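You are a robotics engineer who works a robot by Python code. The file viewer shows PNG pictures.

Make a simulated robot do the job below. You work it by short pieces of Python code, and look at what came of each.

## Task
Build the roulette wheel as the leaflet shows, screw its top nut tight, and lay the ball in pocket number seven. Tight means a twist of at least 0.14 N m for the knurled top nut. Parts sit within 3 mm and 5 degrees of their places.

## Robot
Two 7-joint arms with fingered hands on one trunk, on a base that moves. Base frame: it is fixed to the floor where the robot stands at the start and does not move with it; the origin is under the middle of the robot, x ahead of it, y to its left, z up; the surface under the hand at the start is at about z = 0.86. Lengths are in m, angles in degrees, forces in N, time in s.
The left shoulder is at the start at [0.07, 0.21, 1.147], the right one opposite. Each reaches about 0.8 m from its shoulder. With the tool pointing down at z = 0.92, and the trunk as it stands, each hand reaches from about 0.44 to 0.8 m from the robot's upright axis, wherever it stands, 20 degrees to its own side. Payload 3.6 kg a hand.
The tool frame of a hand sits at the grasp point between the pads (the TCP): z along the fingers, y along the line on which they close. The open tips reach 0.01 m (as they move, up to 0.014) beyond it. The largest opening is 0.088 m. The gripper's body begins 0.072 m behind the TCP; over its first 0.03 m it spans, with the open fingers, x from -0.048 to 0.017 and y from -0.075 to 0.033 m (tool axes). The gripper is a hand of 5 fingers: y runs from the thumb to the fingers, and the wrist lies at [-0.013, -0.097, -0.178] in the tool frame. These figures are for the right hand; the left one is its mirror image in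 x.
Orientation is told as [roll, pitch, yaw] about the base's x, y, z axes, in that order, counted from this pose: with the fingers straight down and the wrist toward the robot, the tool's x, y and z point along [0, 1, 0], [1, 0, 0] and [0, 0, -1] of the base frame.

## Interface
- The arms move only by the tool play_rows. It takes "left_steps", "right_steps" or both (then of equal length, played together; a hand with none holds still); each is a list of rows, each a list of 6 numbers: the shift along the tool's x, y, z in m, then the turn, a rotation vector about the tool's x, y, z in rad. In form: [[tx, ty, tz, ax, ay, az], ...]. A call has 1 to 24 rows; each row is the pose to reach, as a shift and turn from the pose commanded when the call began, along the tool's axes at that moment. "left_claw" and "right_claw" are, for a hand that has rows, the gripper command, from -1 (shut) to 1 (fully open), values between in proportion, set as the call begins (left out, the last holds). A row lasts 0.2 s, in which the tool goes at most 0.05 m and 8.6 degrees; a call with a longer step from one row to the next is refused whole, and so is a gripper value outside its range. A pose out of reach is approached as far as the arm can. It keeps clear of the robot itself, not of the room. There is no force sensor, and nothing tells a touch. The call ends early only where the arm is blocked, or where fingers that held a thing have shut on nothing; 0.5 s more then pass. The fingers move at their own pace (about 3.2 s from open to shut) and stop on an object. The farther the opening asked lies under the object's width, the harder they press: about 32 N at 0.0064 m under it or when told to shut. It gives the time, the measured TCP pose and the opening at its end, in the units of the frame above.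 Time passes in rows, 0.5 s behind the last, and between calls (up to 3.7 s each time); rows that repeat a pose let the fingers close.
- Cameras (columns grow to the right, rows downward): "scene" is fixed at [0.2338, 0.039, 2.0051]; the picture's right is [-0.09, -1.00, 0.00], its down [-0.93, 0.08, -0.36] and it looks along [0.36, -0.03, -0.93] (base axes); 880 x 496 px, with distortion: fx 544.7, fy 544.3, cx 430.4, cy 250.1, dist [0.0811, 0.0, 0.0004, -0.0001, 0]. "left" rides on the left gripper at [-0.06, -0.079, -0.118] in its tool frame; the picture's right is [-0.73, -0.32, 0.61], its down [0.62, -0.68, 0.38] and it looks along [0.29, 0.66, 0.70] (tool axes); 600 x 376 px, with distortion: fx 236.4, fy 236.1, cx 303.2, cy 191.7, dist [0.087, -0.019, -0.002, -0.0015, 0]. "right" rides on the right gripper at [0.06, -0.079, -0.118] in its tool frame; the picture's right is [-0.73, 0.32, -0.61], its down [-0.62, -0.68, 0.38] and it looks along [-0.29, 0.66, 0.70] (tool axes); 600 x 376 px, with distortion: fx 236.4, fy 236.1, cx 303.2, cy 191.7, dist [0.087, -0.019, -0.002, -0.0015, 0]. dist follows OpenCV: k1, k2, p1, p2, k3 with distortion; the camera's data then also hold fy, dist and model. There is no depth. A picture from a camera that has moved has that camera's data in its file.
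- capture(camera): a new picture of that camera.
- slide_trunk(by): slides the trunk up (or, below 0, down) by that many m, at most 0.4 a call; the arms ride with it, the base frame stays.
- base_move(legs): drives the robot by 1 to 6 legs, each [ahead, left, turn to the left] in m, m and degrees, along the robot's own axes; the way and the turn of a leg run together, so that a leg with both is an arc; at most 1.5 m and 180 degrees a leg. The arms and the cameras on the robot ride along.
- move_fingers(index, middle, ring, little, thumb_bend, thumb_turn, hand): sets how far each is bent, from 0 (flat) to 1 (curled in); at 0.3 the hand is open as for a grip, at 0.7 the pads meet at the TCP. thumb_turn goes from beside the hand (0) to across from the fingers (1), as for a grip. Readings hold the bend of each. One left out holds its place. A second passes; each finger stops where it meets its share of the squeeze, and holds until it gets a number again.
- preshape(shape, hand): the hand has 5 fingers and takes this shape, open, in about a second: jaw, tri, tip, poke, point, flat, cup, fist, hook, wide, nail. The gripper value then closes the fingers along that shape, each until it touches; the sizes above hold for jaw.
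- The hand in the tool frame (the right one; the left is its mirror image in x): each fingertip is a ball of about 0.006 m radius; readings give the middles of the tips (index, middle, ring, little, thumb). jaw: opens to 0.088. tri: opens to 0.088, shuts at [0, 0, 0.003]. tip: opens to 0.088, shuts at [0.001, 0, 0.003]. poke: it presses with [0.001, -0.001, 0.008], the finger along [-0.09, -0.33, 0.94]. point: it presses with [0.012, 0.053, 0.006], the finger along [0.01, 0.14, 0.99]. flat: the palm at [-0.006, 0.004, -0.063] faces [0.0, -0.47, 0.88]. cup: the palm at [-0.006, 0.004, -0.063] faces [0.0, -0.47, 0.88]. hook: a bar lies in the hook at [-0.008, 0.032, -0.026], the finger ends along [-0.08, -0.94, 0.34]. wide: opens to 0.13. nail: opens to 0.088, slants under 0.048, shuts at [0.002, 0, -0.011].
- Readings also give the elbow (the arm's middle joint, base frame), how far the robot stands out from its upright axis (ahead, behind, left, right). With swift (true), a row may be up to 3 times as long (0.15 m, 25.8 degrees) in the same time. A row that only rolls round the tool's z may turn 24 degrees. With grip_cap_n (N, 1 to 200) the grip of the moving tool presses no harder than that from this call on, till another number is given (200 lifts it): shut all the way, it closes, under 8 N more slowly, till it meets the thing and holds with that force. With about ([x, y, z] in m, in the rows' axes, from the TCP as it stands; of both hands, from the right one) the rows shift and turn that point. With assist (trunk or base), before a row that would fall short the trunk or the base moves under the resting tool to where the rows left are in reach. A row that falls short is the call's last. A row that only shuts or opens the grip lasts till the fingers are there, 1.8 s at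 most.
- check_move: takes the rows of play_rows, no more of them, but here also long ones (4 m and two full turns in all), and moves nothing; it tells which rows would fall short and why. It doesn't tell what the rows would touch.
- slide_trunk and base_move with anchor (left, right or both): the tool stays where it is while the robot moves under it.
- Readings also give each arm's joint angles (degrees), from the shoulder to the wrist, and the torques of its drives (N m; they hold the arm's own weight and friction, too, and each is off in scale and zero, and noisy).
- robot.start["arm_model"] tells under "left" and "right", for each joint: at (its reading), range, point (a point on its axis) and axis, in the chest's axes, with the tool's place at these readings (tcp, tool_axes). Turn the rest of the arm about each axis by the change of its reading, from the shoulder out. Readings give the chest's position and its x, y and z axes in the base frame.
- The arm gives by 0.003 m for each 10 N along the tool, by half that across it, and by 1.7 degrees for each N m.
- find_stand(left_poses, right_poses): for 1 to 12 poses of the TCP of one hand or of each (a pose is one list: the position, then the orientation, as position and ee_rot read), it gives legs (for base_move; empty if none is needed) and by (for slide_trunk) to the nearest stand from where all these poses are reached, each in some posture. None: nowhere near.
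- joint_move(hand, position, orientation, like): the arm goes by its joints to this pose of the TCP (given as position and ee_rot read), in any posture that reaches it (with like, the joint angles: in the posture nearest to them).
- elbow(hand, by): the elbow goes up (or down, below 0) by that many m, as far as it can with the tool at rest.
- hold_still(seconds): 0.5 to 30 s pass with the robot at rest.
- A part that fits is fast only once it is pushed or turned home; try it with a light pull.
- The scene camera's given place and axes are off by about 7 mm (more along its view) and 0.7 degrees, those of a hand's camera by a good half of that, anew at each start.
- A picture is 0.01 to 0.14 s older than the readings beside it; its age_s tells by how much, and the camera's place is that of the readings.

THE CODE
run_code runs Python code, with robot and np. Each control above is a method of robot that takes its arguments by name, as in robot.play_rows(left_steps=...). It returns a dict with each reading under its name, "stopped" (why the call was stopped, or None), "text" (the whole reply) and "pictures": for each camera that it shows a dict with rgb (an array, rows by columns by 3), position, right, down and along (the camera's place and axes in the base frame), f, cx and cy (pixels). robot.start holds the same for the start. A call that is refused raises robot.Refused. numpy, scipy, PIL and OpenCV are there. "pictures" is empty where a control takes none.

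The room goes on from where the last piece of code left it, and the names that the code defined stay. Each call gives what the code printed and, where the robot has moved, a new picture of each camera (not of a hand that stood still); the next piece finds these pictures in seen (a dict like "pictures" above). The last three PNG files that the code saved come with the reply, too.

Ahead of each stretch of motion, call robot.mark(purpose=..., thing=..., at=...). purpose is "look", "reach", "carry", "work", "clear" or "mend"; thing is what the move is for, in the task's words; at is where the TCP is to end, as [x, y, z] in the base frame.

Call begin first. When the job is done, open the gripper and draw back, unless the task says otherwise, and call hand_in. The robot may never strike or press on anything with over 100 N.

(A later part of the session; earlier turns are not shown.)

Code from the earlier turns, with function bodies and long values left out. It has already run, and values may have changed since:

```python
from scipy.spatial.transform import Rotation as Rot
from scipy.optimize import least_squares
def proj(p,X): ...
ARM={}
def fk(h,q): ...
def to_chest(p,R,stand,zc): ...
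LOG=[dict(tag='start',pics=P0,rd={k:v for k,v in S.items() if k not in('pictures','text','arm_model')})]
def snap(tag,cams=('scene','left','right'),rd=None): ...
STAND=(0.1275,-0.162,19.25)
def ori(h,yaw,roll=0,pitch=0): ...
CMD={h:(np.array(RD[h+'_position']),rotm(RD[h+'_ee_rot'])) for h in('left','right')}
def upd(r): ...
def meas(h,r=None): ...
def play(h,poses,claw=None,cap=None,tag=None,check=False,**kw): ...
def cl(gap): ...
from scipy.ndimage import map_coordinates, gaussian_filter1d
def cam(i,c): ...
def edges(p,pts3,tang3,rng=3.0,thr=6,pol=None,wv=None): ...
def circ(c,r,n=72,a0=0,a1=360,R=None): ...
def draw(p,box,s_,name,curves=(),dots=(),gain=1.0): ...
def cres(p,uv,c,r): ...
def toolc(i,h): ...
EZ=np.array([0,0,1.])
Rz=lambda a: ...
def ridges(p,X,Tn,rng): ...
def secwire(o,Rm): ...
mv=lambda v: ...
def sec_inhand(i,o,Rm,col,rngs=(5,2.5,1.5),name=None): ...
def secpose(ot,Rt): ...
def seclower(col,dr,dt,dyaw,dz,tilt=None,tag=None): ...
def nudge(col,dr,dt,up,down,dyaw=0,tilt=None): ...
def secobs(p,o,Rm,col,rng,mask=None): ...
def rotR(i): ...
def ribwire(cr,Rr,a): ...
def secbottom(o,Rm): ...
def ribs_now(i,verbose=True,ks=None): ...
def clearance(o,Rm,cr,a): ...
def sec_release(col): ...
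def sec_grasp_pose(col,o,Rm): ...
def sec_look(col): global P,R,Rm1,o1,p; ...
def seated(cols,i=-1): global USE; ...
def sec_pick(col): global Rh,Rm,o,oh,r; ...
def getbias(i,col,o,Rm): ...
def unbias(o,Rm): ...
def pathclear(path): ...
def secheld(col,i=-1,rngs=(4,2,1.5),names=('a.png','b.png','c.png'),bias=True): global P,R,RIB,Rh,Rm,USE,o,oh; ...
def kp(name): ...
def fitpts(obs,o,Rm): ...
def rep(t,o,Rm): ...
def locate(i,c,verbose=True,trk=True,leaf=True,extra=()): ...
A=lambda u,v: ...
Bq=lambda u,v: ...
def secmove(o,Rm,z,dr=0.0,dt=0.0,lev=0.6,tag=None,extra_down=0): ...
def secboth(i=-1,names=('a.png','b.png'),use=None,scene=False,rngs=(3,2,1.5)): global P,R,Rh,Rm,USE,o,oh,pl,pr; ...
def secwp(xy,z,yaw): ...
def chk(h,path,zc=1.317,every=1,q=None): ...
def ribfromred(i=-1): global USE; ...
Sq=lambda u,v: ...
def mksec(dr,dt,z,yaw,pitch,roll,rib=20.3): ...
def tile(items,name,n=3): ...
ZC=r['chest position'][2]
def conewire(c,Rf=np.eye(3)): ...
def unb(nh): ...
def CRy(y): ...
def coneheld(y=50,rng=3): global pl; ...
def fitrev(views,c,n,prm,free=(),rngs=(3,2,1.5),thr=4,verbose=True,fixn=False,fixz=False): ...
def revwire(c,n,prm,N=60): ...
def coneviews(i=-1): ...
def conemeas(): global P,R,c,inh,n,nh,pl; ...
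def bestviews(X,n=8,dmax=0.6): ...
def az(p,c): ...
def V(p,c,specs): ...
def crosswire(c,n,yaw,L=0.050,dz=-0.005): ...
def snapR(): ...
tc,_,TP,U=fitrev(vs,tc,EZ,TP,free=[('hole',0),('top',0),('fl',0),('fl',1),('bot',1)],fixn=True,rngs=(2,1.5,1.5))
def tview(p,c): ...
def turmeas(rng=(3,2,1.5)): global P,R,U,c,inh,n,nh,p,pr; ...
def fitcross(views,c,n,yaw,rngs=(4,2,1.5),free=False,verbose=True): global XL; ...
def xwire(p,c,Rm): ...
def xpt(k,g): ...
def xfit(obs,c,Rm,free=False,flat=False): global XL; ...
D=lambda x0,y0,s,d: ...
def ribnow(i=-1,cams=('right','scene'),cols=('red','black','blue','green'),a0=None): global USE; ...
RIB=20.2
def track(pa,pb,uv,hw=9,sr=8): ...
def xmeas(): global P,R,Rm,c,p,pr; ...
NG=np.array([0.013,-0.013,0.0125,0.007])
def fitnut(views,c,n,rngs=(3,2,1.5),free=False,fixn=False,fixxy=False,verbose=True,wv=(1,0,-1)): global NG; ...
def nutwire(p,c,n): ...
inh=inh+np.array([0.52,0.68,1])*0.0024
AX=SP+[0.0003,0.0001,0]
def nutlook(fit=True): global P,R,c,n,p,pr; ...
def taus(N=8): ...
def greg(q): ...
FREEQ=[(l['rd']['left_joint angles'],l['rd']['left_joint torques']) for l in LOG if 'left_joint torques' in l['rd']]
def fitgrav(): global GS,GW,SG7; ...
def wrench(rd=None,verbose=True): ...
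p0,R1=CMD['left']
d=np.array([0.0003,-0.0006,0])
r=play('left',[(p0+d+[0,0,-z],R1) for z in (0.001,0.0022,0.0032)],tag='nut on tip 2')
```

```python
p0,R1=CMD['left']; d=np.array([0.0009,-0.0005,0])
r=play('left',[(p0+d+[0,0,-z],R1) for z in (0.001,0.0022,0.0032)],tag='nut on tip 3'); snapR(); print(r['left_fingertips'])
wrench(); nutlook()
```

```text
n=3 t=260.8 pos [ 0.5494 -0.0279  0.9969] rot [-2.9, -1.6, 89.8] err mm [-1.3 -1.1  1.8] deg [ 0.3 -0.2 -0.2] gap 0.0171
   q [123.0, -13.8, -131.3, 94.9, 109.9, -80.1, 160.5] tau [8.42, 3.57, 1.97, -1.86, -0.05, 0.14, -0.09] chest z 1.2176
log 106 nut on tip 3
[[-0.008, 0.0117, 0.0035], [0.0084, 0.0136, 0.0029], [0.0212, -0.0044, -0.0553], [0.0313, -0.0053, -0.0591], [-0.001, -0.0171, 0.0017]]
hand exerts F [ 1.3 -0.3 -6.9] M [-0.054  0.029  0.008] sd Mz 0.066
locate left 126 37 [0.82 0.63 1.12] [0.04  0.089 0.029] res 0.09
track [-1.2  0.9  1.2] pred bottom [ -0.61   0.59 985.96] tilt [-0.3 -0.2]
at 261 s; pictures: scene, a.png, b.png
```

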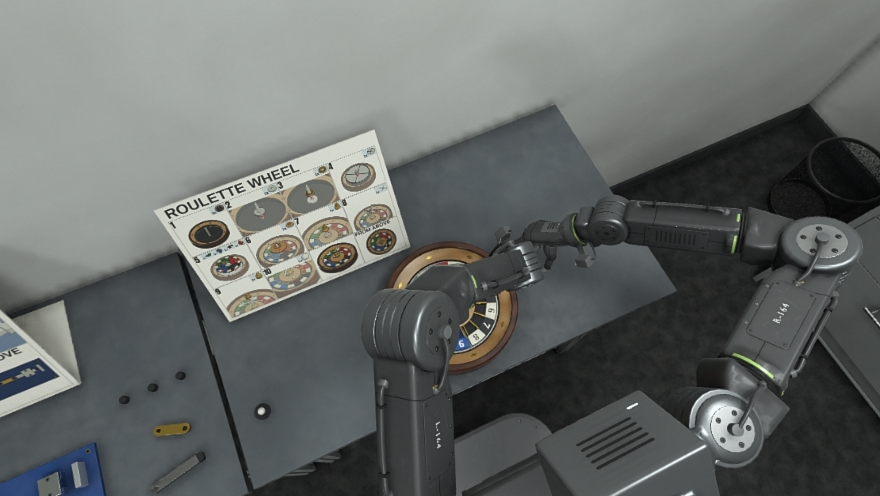

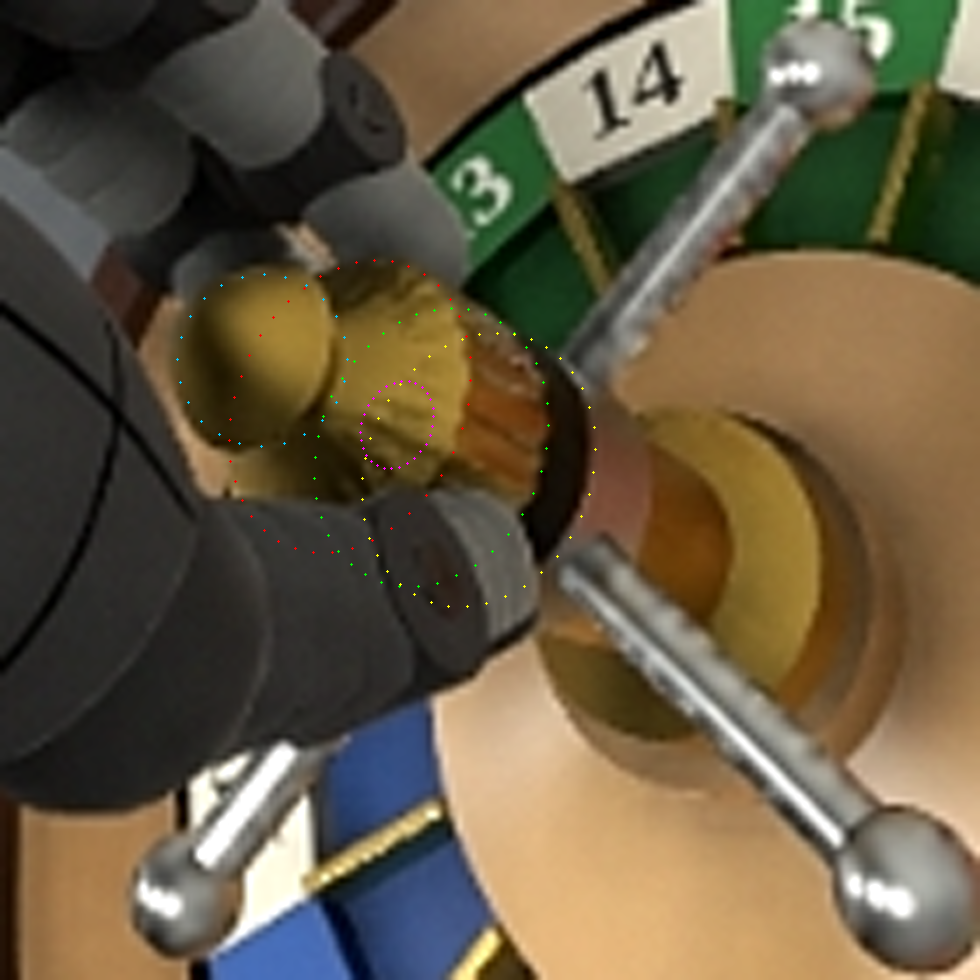

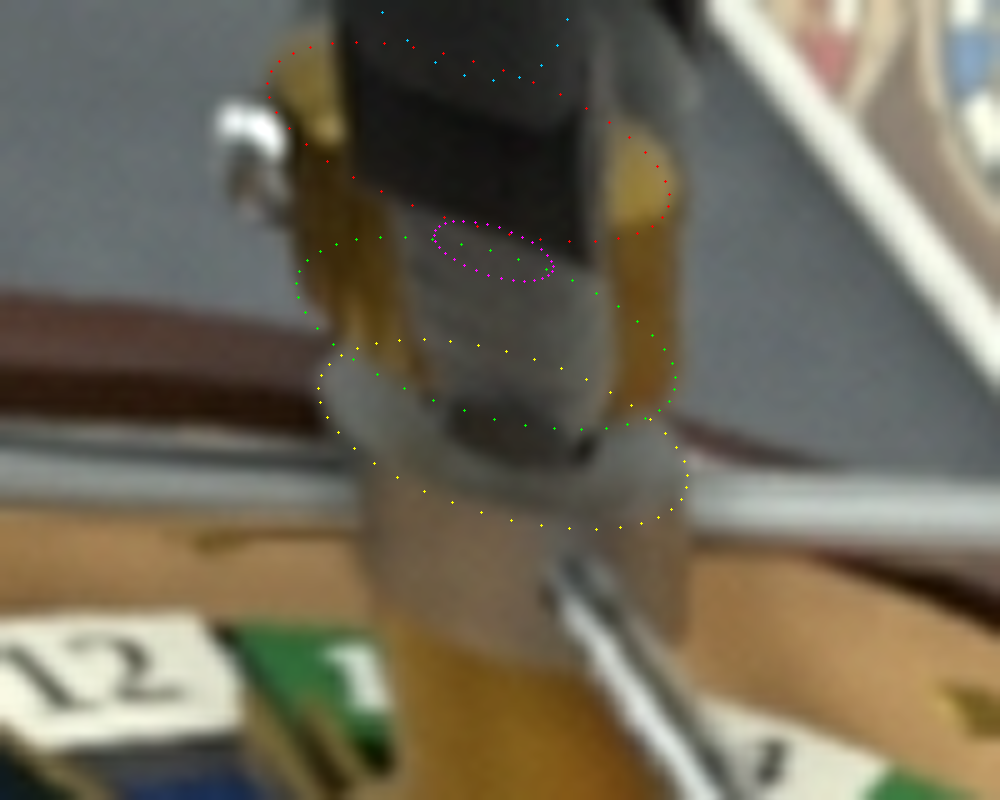

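```python
def turnpath(dyaw,ax1,dz,step=8.3,pt=None,R_end=None):
    """turn about the upright through the in-hand point pt; that point drifts to ax1 (xy) and by dz"""
    pt=inh if pt is None else pt; p0,R1=CMD['left']; c0=p0+R1@pt; c1=np.r_[ax1[:2],c0[2]+dz]; nn=1
    while True:
        k=np.arange(nn); wt=np.minimum(1,np.minimum(k+1,nn-k)/2.0)
        if wt.sum()*step>=abs(dyaw): break
        nn+=1
    s=np.cumsum(wt)/wt.sum(); e=np.zeros(3) if R_end is None else Rot.from_matrix((Rz(dyaw)@R1).T@R_end).as_rotvec(); out=[]
    for t in s:
        R_=Rz(dyaw*t)@R1@Rot.from_rotvec(e*t).as_matrix(); out.append((c0+(c1-c0)*t-R_@pt,R_))
    return out
robot.mark(purpose='work',thing='screw the knurled top nut down',at=(CMD['left'][0]-[0,0,0.001]).tolist())
r=play('left',turnpath(-110,AX+[0.001,0.0002,0],0.0),tag='nut turn 1a'); snapR(); print(r['left_fingertips'])
wrench(); nutlook()
```

```text
n=15 t=264.3 pos [ 0.5496 -0.0289  0.9968] rot [-2.5, -1.5, -19.9] err mm [-0.7 -0.9  1.7] deg [ 0.2 -0.3  0.1] gap 0.018
   q [118.8, 21.7, -130.0, 121.8, 50.3, -34.5, 86.7] tau [10.71, 0.94, 2.92, -1.87, -0.11, -0.7, -0.15] chest z 1.2177
log 107 nut turn 1a
[[-0.008, 0.0117, 0.0035], [0.0084, 0.0136, 0.0029], [0.0212, -0.0044, -0.0553], [0.0313, -0.0053, -0.0591], [-0.001, -0.0171, 0.0017]]
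hand exerts F [ 0.1  3.6 -1.5] M [0.024 0.01  0.048] sd Mz 0.063
locate left 134 4 [-0.05 -0.51  0.31] [-0.127 -0.016 -0.003] res 0.09
track [-0.8 -0.5  0.4] pred bottom [  0.27  -0.22 985.19] tilt [-0.2 -0.3]
at 264 s; pictures: scene, left, a.png, b.png
```

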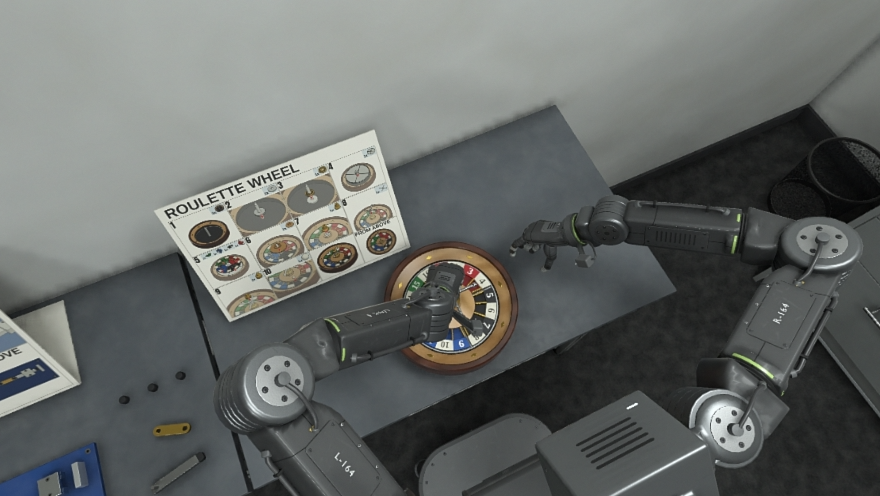

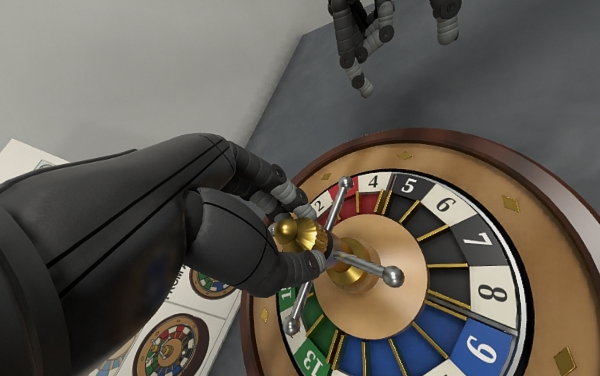

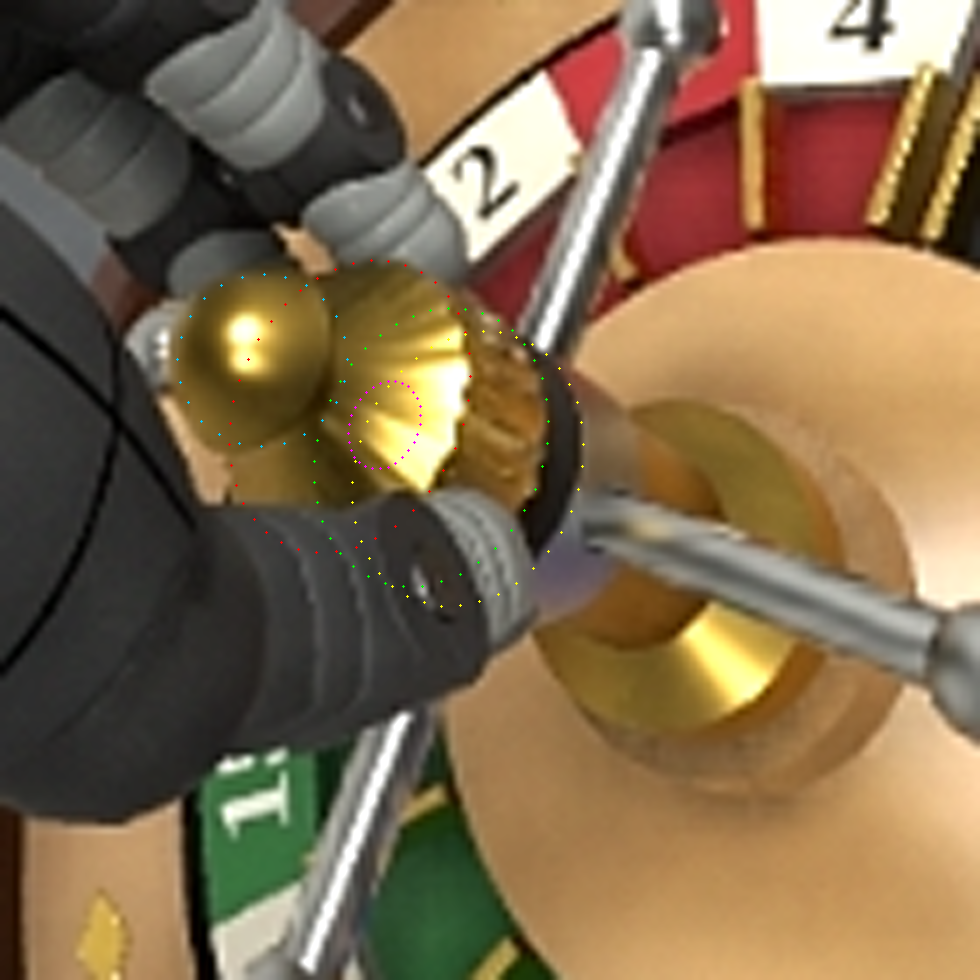

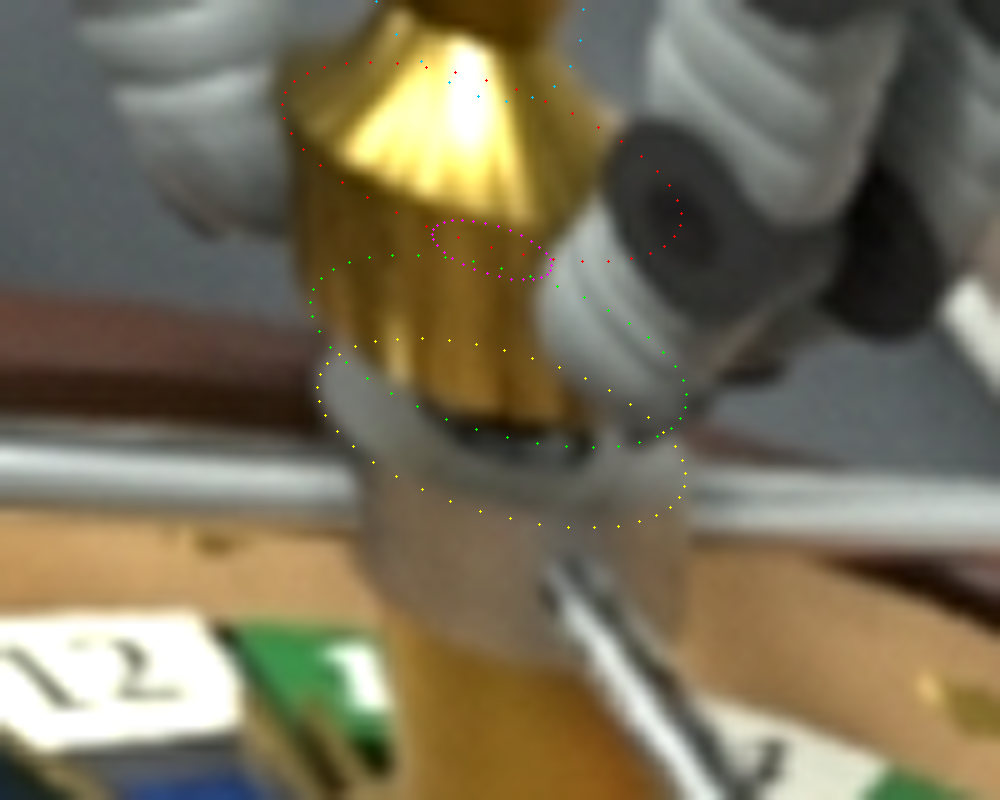

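```python
ZN=0.9865
def nuth(i=-1,z0=None,show=True):
    """height of the nut's underside from the right camera, and the cross's top in the same picture"""
    global ZN
    pr=cam(i,'right'); z=(z0 or ZN)-NG[1]; a=az(pr,AX); im=pr['rgb'].astype(float)
    def brass(uv): 
        v=np.stack([map_coordinates(im[...,k],[uv[:,1],uv[:,0]],order=1) for k in range(3)],1); return (v[:,0]-v[:,2])/(v[:,0]+1)>0.42
    out=[];dots=[]
    for dz in (0,NG[1]):
        zz=z
        for rg in (2.5,1.5):
            pts,tn=circ(AX+[0,0,zz+dz],NG[0],60,a-70,a+70); mid=pts.copy(); mid[:,2]=zz+(-0.003 if dz==0 else -0.009); ok=brass(proj(pr,mid)); ok=ok&np.roll(ok,2)&np.roll(ok,-2)
            if ok.sum()<4: zz=np.nan; break
            uv,idx=edges(pr,pts[ok],tn[ok],rng=rg,thr=3)
            if len(uv)<3: zz=np.nan; break
            zz=least_squares(lambda x:cres(pr,uv,AX+[0,0,x[0]+dz],NG[0]),[zz],loss='cauchy',f_scale=0.3,x_scale=1e-3).x[0]
        out.append(zz+NG[1]); 
        if not np.isnan(zz): dots.append(uv)
    cx,_,_,U=fitrev([V(pr,AX,[('fl',-90,90,30)])],AX+[0,0,0.9671],EZ,TP,fixn=True,fixz=True,verbose=False,rngs=(2,1.5))
    print('nut underside by upper/lower edge',np.round(np.array(out)*1000,2),[len(d) for d in dots],'turret xy',np.round((cx-AX)[:2]*1000,2))
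    if not np.isnan(out[0]): ZN=out[0]
    if show: draw(pr,(90,0,280,110),7,'b.png',nutwire(pr,AX+[0,0,ZN-NG[1]],EZ)[:2]+xwire(pr,AX+[0,0,0.979],Rz(RIB))[1:3],gain=1.4)
    return out
nuth(106,show=False); nuth(107,show=False)
r=play('left',turnpath(-110,AX+[0.001,0.0,0],-0.0008),tag='nut turn 1b'); snapR(); print(r['left_fingertips'],[v for k,v in r.items() if 'allow' in k])
wrench(); nutlook(); nuth()
```

```text
nut underside by upper/lower edge [987.37 987.29] [20, 24] turret xy [-0.11  0.45]
nut underside by upper/lower edge [986.88 986.38] [30, 29] turret xy [-0.05  0.46]
n=15 t=267.7 pos [ 0.5475 -0.0266  0.9969] rot [-2.6, -1.2, -129.8] err mm [-1.5  0.1  2.6] deg [-0.  -0.2  0.2] gap 0.0177
   q [95.1, 13.7, -106.6, 75.7, 137.6, -80.7, -96.1] tau [13.29, 0.06, 4.67, -1.52, -0.01, 0.75, -0.2] chest z 1.2178
log 108 nut turn 1b
[[-0.008, 0.0117, 0.0035], [0.0084, 0.0136, 0.0029], [0.0212, -0.0044, -0.0553], [0.0313, -0.0053, -0.0591], [-0.001, -0.0171, 0.0017]] [[10.0, -80.0]]
hand exerts F [ 3.8 -1.5 -2.4] M [-0.189 -0.025  0.121] sd Mz 0.073
locate left 130 0 [ 0.3   0.62 -0.35] [-0.023  0.055 -0.027] res 0.10
track [-1.7 -0.3  0.4] pred bottom [ -0.65  -0.25 984.41] tilt [-0.2 -0. ]
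nut underside by upper/lower edge [986.56 986.13] [19, 23] turret xy [0.02 0.45]
at 268 s; pictures: scene, left, a.png, b.png
```

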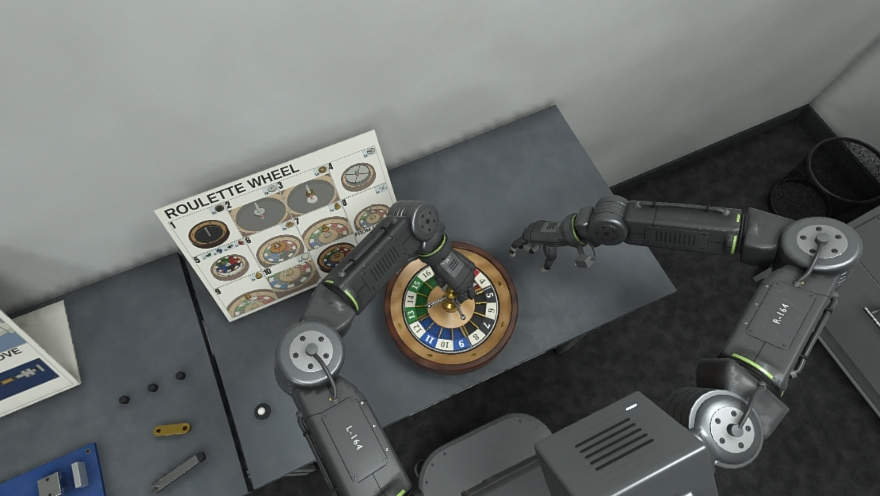

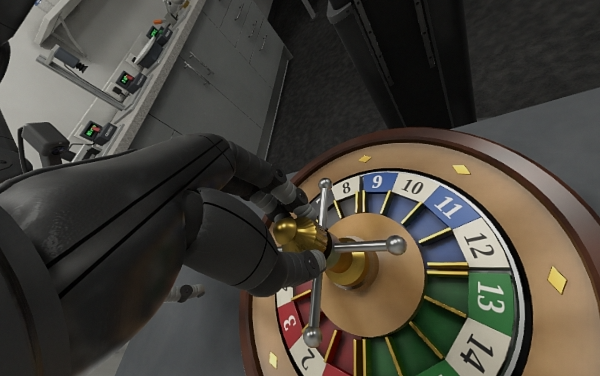

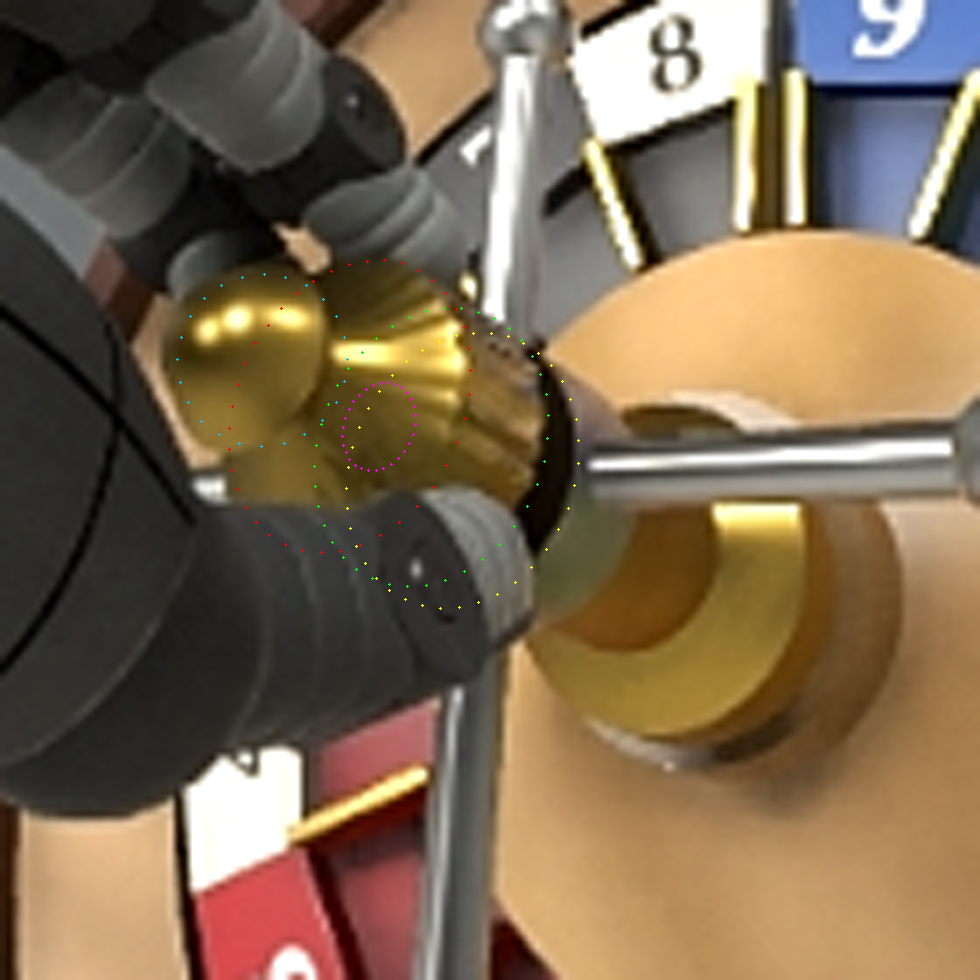

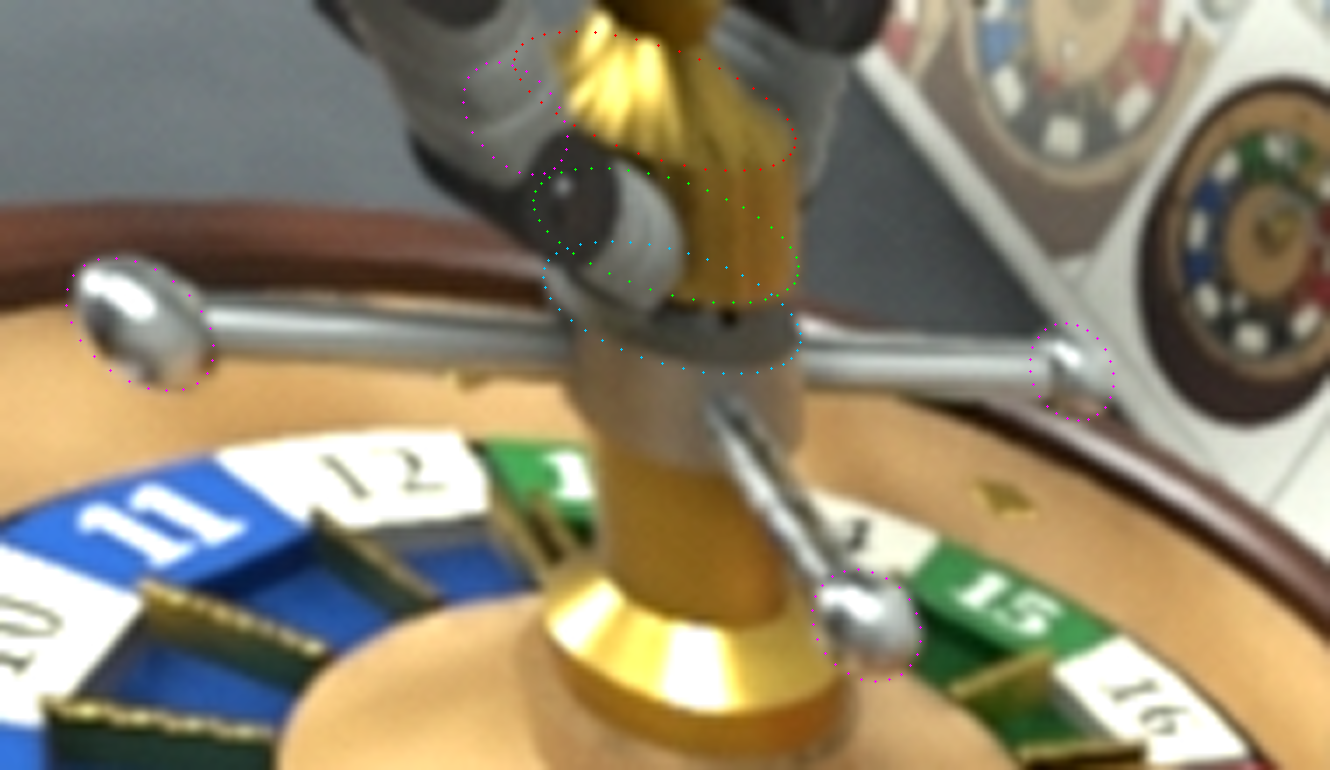

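```python
def ramp(total,step,e=2.0):
    nn=1
    while True:
        k=np.arange(nn); wt=np.minimum(1,np.minimum(k+1,nn-k)/e)
        if wt.sum()*step>=abs(total): break
        nn+=1
    return np.cumsum(wt)/wt.sum()
AXC=AX+[0.0009,0.0004,0]; YAW=-130.0
def windback(yaw1,z,ax=None,step=16,tag='wound back'):
    global YAW
    ax=AXC if ax is None else ax; p0,R1=CMD['left']; p1=np.r_[ax[:2],z]
    path=[(p0,R1)]*2+[(p1,ori('left',YAW+3))]+[(p1,ori('left',YAW+3+(yaw1-YAW-3)*t)) for t in ramp(yaw1-YAW-3,step,2.5)]
    r=play('left',path,claw=cl(0.035),tag=tag); snapR(); YAW=yaw1; return r
def handoff():
    locate(-1,'left',verbose=False); locate(-1,'right',verbose=False); P,R=toolc(-1,'left'); print('TCP off axis mm',np.round((P-AX-[0,0.0004,ZN-NG[1]])*1000,1),'track',np.round((P-CMD['left'][0])*1000,1)); return P
r=windback(90,ZN-NG[1]-0.0008); print(r['left_fingertips'],[v for k,v in r.items() if 'allow' in k])
handoff(); wrench(); nuth()
```

```text
n=19 t=271.3 pos [ 0.5492 -0.0292  0.9982] rot [0.3, 0.1, -46.7] err mm [-0.9 -2.6 -0.4] deg [   0.3    0.3 -136.7] gap 0.0352
   q [131.1, 9.4, -147.4, 115.0, 126.4, -0.2, -2.0] tau [10.67, 0.77, 3.11, -2.25, 0.05, 0.41, -0.09] chest z 1.217
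log 109 wound back
[[-0.0066, 0.0228, 0.0035], [0.0079, 0.0226, 0.0029], [0.0208, -0.0065, -0.0466], [0.0314, -0.0067, -0.0524], [-0.0005, -0.0237, 0.0023]] [[100.0, 0.0]]
TCP off axis mm [ 0.5 -0.6 -2.4] track [-0.4 -0.6 -1.6]
hand exerts F [ 0.4 -1.  -1.9] M [ 0.061  0.082 -0.043] sd Mz 0.101
nut underside by upper/lower edge [986.41 986.1 ] [37, 33] turret xy [0.09 0.45]
at 271 s; pictures: scene, left, b.png
```

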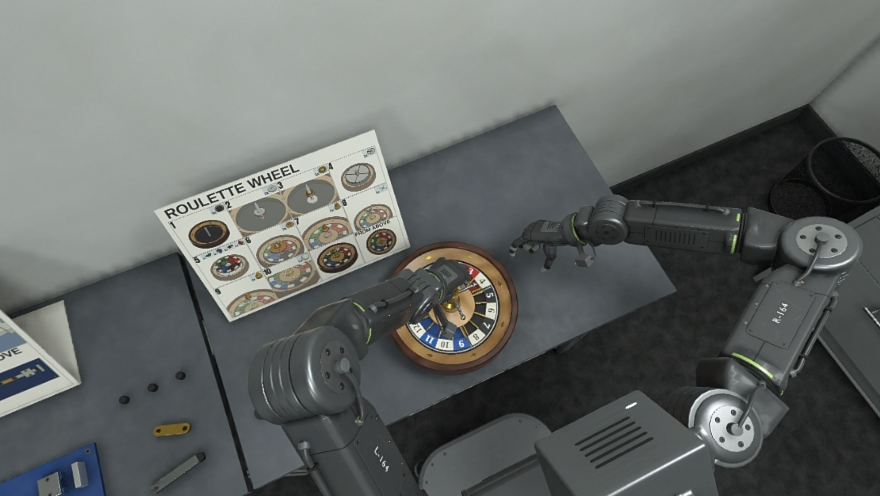

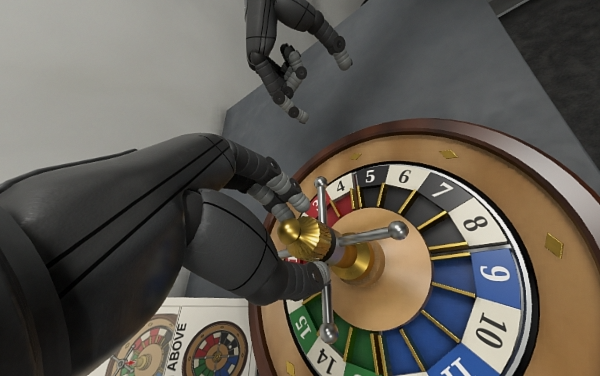

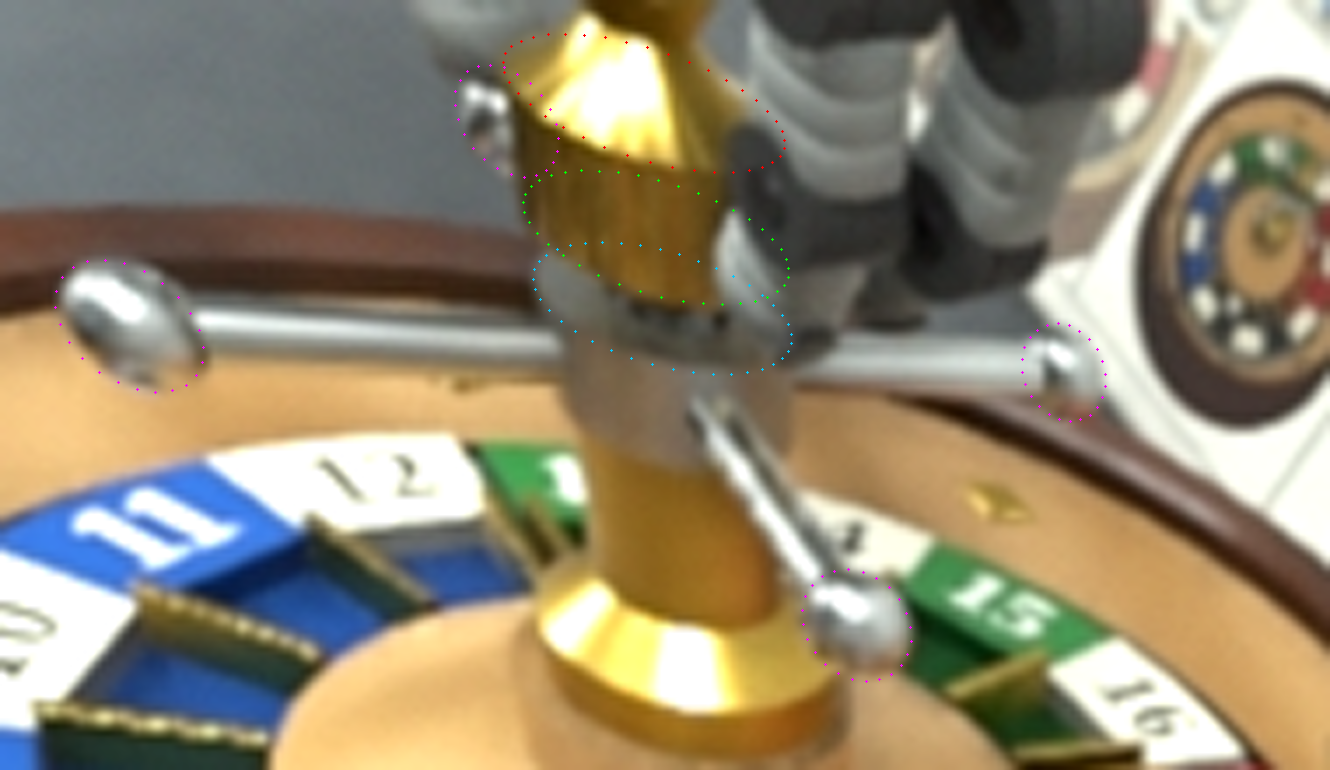

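```python
YAW=-46.7; CMD['left']=(CMD['left'][0],ori('left',YAW))
def sim(q,poses,W=None,center=0.0):
    q=np.array(q,float); lo,hi=ARM['left']['rng'].T; out=[]; W=np.ones(7) if W is None else W
    for p_,R_ in poses:
        pc,Rc_=to_chest(p_,R_,STAND,ZC)
        for it in range(6):
            pp,RR,Pj,Ax=fk('left',q); e=np.r_[pc-pp,0.3*Rot.from_matrix(Rc_@RR.T).as_rotvec()]
            if np.linalg.norm(e)<1e-5: break
            J=np.r_[np.cross(Ax,pp-Pj).T,0.3*Ax.T]; w=W.copy()
            for _ in range(3):
                Jw=J*w; dq=np.degrees(w*(Jw.T@np.linalg.solve(Jw@Jw.T+1e-6*np.eye(6),e)))
                bad=((q+dq>hi)|(q+dq<lo))&((q>=hi-1e-6)|(q<=lo+1e-6))&(w>0)
                if not bad.any(): break
                w[bad]=0
            q=np.clip(q+dq,lo,hi)
        out.append(np.r_[q,np.linalg.norm(e)])
    return np.array(out)
Q=lambda i:np.array(LOG[i]['rd']['left_joint angles'])
def arc(i,dy,st=3):
    P_,R_=meas('left',LOG[i]['rd']); return [(P_,Rz(t)@R_) for t in np.linspace(0,dy,int(abs(dy)/st)+2)]
np.set_printoptions(linewidth=200)
print(np.round(sim(Q(106),arc(106,-110))[-1],1),Q(107))
print(np.round(sim(Q(107),arc(107,-110))[::6],1),Q(108))
lv=lambda y0,y1,z=0.998,st=3:[(AX+[0,0,z],ori('left',t)) for t in np.linspace(y0,y1,int(abs(y1-y0)/st)+2)]
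print(np.round(sim(Q(108),lv(-130,-46.7))[::4],1),Q(109))
```

```text
[ 129.8    9.9 -143.3  121.2   35.6  -21.8  112.8    0. ] [ 118.8   21.7 -130.   121.8   50.3  -34.5   86.7]
[[ 118.4   21.1 -130.   121.2   50.7  -34.2   86.6    0. ]
 [ 124.6   17.1 -139.7  116.7   58.6  -12.1   68.1    0. ]
 [ 127.5   11.4 -146.9  110.1   19.7    9.8   96.2    0. ]
 [ 124.6   10.6 -146.3  102.    12.5   25.9   88.7    0. ]
 [ 121.     8.6 -144.6   93.1    6.2   41.4   80.9    0. ]
 [ 117.3    5.4 -142.5   84.1    0.6   56.    72.4    0. ]
 [ 114.     1.2 -140.6   75.7   -5.    69.3   62.9    0. ]] [  95.1   13.7 -106.6   75.7  137.6  -80.7  -96.1]
[[  95.4   14.9 -106.3   77.8  136.5  -78.3  -96.6    0. ]
 [  96.4   18.7 -107.3   83.   136.5  -69.7  -86.8    0. ]
 [  98.    22.1 -109.1   88.5  135.7  -60.5  -76.3    0. ]
 [ 100.6   24.9 -112.    94.2  133.8  -50.8  -64.9    0. ]
 [ 104.4   26.5 -116.5   99.8  130.8  -40.6  -51.8    0. ]
 [ 110.4   26.  -123.5  105.2  126.9  -29.5  -36.5    0. ]
 [ 119.2   21.3 -133.9  110.1  123.3  -16.5  -18.5    0. ]
 [ 130.1    9.7 -147.   114.4  115.    -0.7    9.     0. ]] [ 131.1    9.4 -147.4  115.   126.4   -0.2   -2. ]
at 271 s; pictures: none, as the robot has not moved
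```

```python
def rollrows(yaws): return [[0,0,0,0,0,float(np.radians(YAW-y))] for y in yaws]
def ck(yaws): 
    try: t=robot.check_move(left_steps=rollrows(yaws))['text'].split('\n')[0]
    except Exception as e: t=str(e)
    print([int(y) for y in yaws],t[:330])
ck(np.arange(-39,91,8))
ck([-60,-80,-100,-120])
ck(list(np.arange(-60,-121,-15))+list(np.arange(-105,91,15)))
ck(list(np.arange(-60,-121,-20))+list(np.arange(-112,40,8)))
ck([-120,90])
# pure least-motion strokes from lower elbows
for qs in (Q(95),):
    qa=sim(qs,lv(-23,-46.7))[-1][:7]; print(np.round(qa))
    print(np.round(sim(qa,lv(-46.7,-140))[::5],3)); print(np.round(sim(qa,lv(-46.7,100))[::6],3))
```

```text
[-39, -31, -23, -15, -7, 1, 9, 17, 25, 33, 41, 49, 57, 65, 73, 81, 89] every row is in reach
[-60, -80, -100, -120] every row is in reach
[-60, -75, -90, -105, -120, -105, -90, -75, -60, -45, -30, -15, 0, 15, 30, 45, 60, 75, 90] every row is in reach
[-60, -80, -100, -120, -112, -104, -96, -88, -80, -72, -64, -56, -48, -40, -32, -24, -16, -8, 0, 8, 16, 24, 32] every row is in reach
[-120, 90] every row is in reach
[  92.   34. -101.  114.   76.  -45.   20.]
[[  92.343   34.324 -100.728  114.405   76.08   -45.135   19.823    0.   ]
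 [  91.047   33.797  -99.114  109.039   92.635  -44.903   -7.346    0.   ]
 [  87.987   31.963  -95.214  102.8    105.401  -51.251  -31.334    0.   ]
 [  85.585   28.764  -91.889   96.037  113.57   -60.415  -50.471    0.   ]
 [  84.36    24.594  -89.934   89.094  118.499  -70.397  -66.274    0.   ]
 [  84.028   19.869  -89.164   82.319  121.105  -80.339  -80.13     0.   ]
 [  95.218   13.486 -106.312   76.096  136.381  -81.    -100.088    0.   ]]
[[  92.343   34.324 -100.728  114.405   76.08   -45.135   19.823    0.   ]
 [  91.599   33.103 -100.009  119.298   59.406  -54.102   49.178    0.   ]
 [  90.366   29.632  -98.783  121.746   50.675  -67.597   71.752    0.   ]
 [  90.573   24.31   -98.937  121.409   48.653  -80.995   90.881    0.   ]
 [ 104.921   14.532 -112.138  118.335   58.946  -80.976  116.075    0.   ]
 [ 112.873    5.067 -118.841  112.942   72.343  -80.991  133.314    0.   ]
 [ 117.423   -2.775 -123.219  105.844   86.92   -80.996  144.915    0.   ]
 [ 120.35    -9.408 -127.68    97.702  102.183  -80.998  152.883    0.   ]
 [ 122.558  -15.518 -133.6     89.16   118.548  -81.     158.29     0.   ]]
at 271 s; pictures: scene
```

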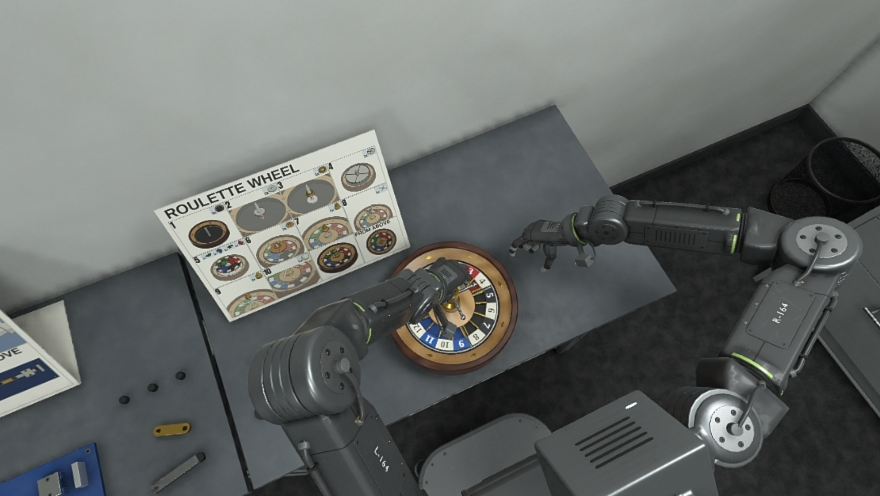

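```python
FREEQ.append((r['left_joint angles'],r['left_joint torques']))
robot.mark(purpose='mend',thing='lower the elbow to go on turning the knurled top nut',at=CMD['left'][0].tolist())
r=upd(robot.elbow(hand='left',by=-0.15)); print(r['stopped'],r['left_position'],r['left_ee_rot'],r['left_joint angles'],r['left_elbow'],[v for k,v in r.items() if 'allow' in k],r['clock'])
snap('elbow down',rd=r); FREEQ.append((r['left_joint angles'],r['left_joint torques']))
handoff(); nuth(); ck(YAW+(90-YAW)*ramp(137,14))
```

```text
None [0.5492, -0.0288, 0.9983] [0.3, 0.2, -46.7] [99.3, 33.2, -107.8, 115.0, 78.1, -40.1, 21.9] [0.3306, 0.2846, 1.2492] [] 273.1
log 110 elbow down
TCP off axis mm [ 0.3 -0.1 -2.2] track [-0.6 -0.1 -1.5]
nut underside by upper/lower edge [986.47 986.02] [37, 33] turret xy [-0.05  0.52]
[-39, -26, -12, 1, 14, 28, 42, 55, 69, 83, 89] every row is in reach
at 273 s; pictures: scene, b.png
```

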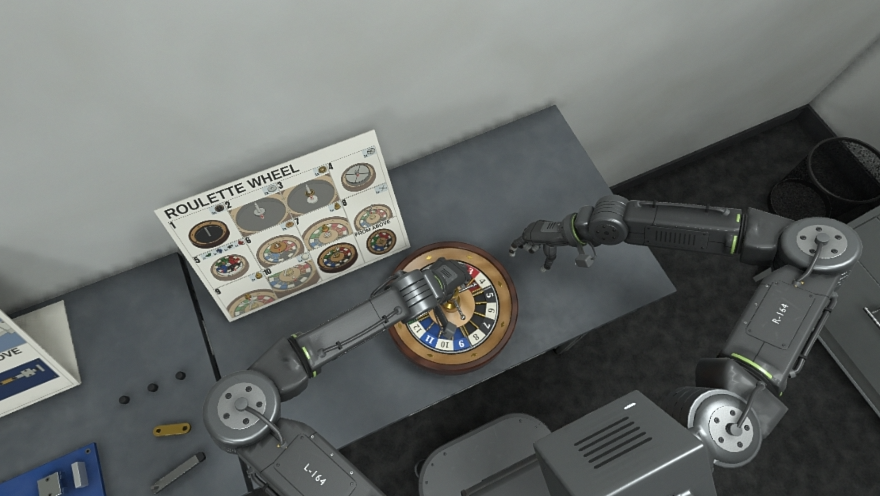

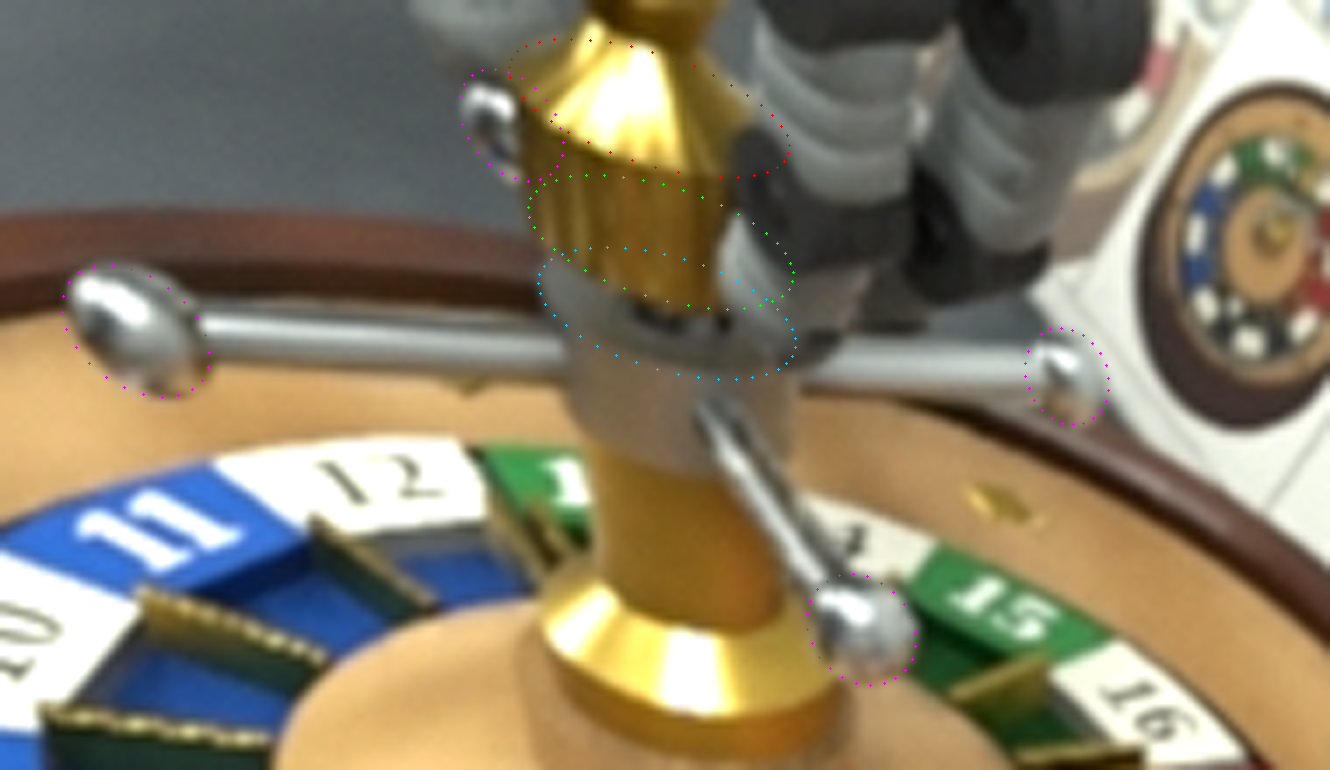

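```python
def mkrows(yaws,ps):
    p0,R1=CMD['left']; return [(R1.T@(np.array(p_)-p0)).tolist()+[0,0,float(np.radians(YAW-y))] for y,p_ in zip(yaws,ps)]
def reach(rows):
    t=robot.check_move(left_steps=rows)['text'].split('\n')[0]
    if 'every row' not in t: print('CHECK',t[:400])
    return 'every row' in t
def rollplay(yaws,ps,claw=None,cap=None,tag='turn'):
    global YAW
    rows=mkrows(yaws,ps); assert len(rows)<=24 and reach(rows)
    a={} if claw is None else {'left_claw':float(claw)}
    if cap: a['grip_cap_n']=cap
    r=upd(robot.play_rows(left_steps=rows,**a)); YAW=float(yaws[-1]); CMD['left']=(np.array(ps[-1]),ori('left',YAW))
    print(f"n={len(rows)} t={r['clock']}",r['left_ee_rot'],'gap',r['left_finger_gap'],'q',r['left_joint angles'],'elbow z',r['left_elbow'][2],[v for k,v in r.items() if 'allow' in k])
    snap(tag,rd=r)
    if r['stopped'] or 'out of reach' in r['text']:
        print('SHORT',r['stopped'],[l for l in r['text'].split('\n') if 'reach' in l or 'block' in l]); YAW=r['left_ee_rot'][2]; CMD['left']=(np.array(ps[-1]),ori('left',YAW)); raise RuntimeError('short')
    return r
s=ramp(90-YAW,14,2.5); p0=CMD['left'][0]; p1=np.r_[AXC[:2],ZN-NG[1]-0.0003]
robot.mark(purpose='work',thing='screw the knurled top nut down',at=p1.tolist())
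r=rollplay(YAW+(90-YAW)*s,[p0+(p1-p0)*t for t in s],tag='wound back'); FREEQ.append((r['left_joint angles'],r['left_joint torques']))
handoff(); wrench(); nuth()
```

```text
n=12 t=275.9 [-0.2, -0.1, 89.9] gap 0.0352 q [122.7, -12.7, -130.8, 93.8, 111.9, -80.7, 157.1] elbow z 1.3607 [[130.0, -10.0]]
log 111 wound back
TCP off axis mm [-0.6  0.4 -0.3] track [-1.5  0.4 -0. ]
hand exerts F [-0.5 -1.2 -0.6] M [0.262 0.018 0.02 ] sd Mz 0.062
nut underside by upper/lower edge [986.63 986.41] [19, 21] turret xy [0.07 0.5 ]
at 276 s; pictures: scene, left, b.png
```

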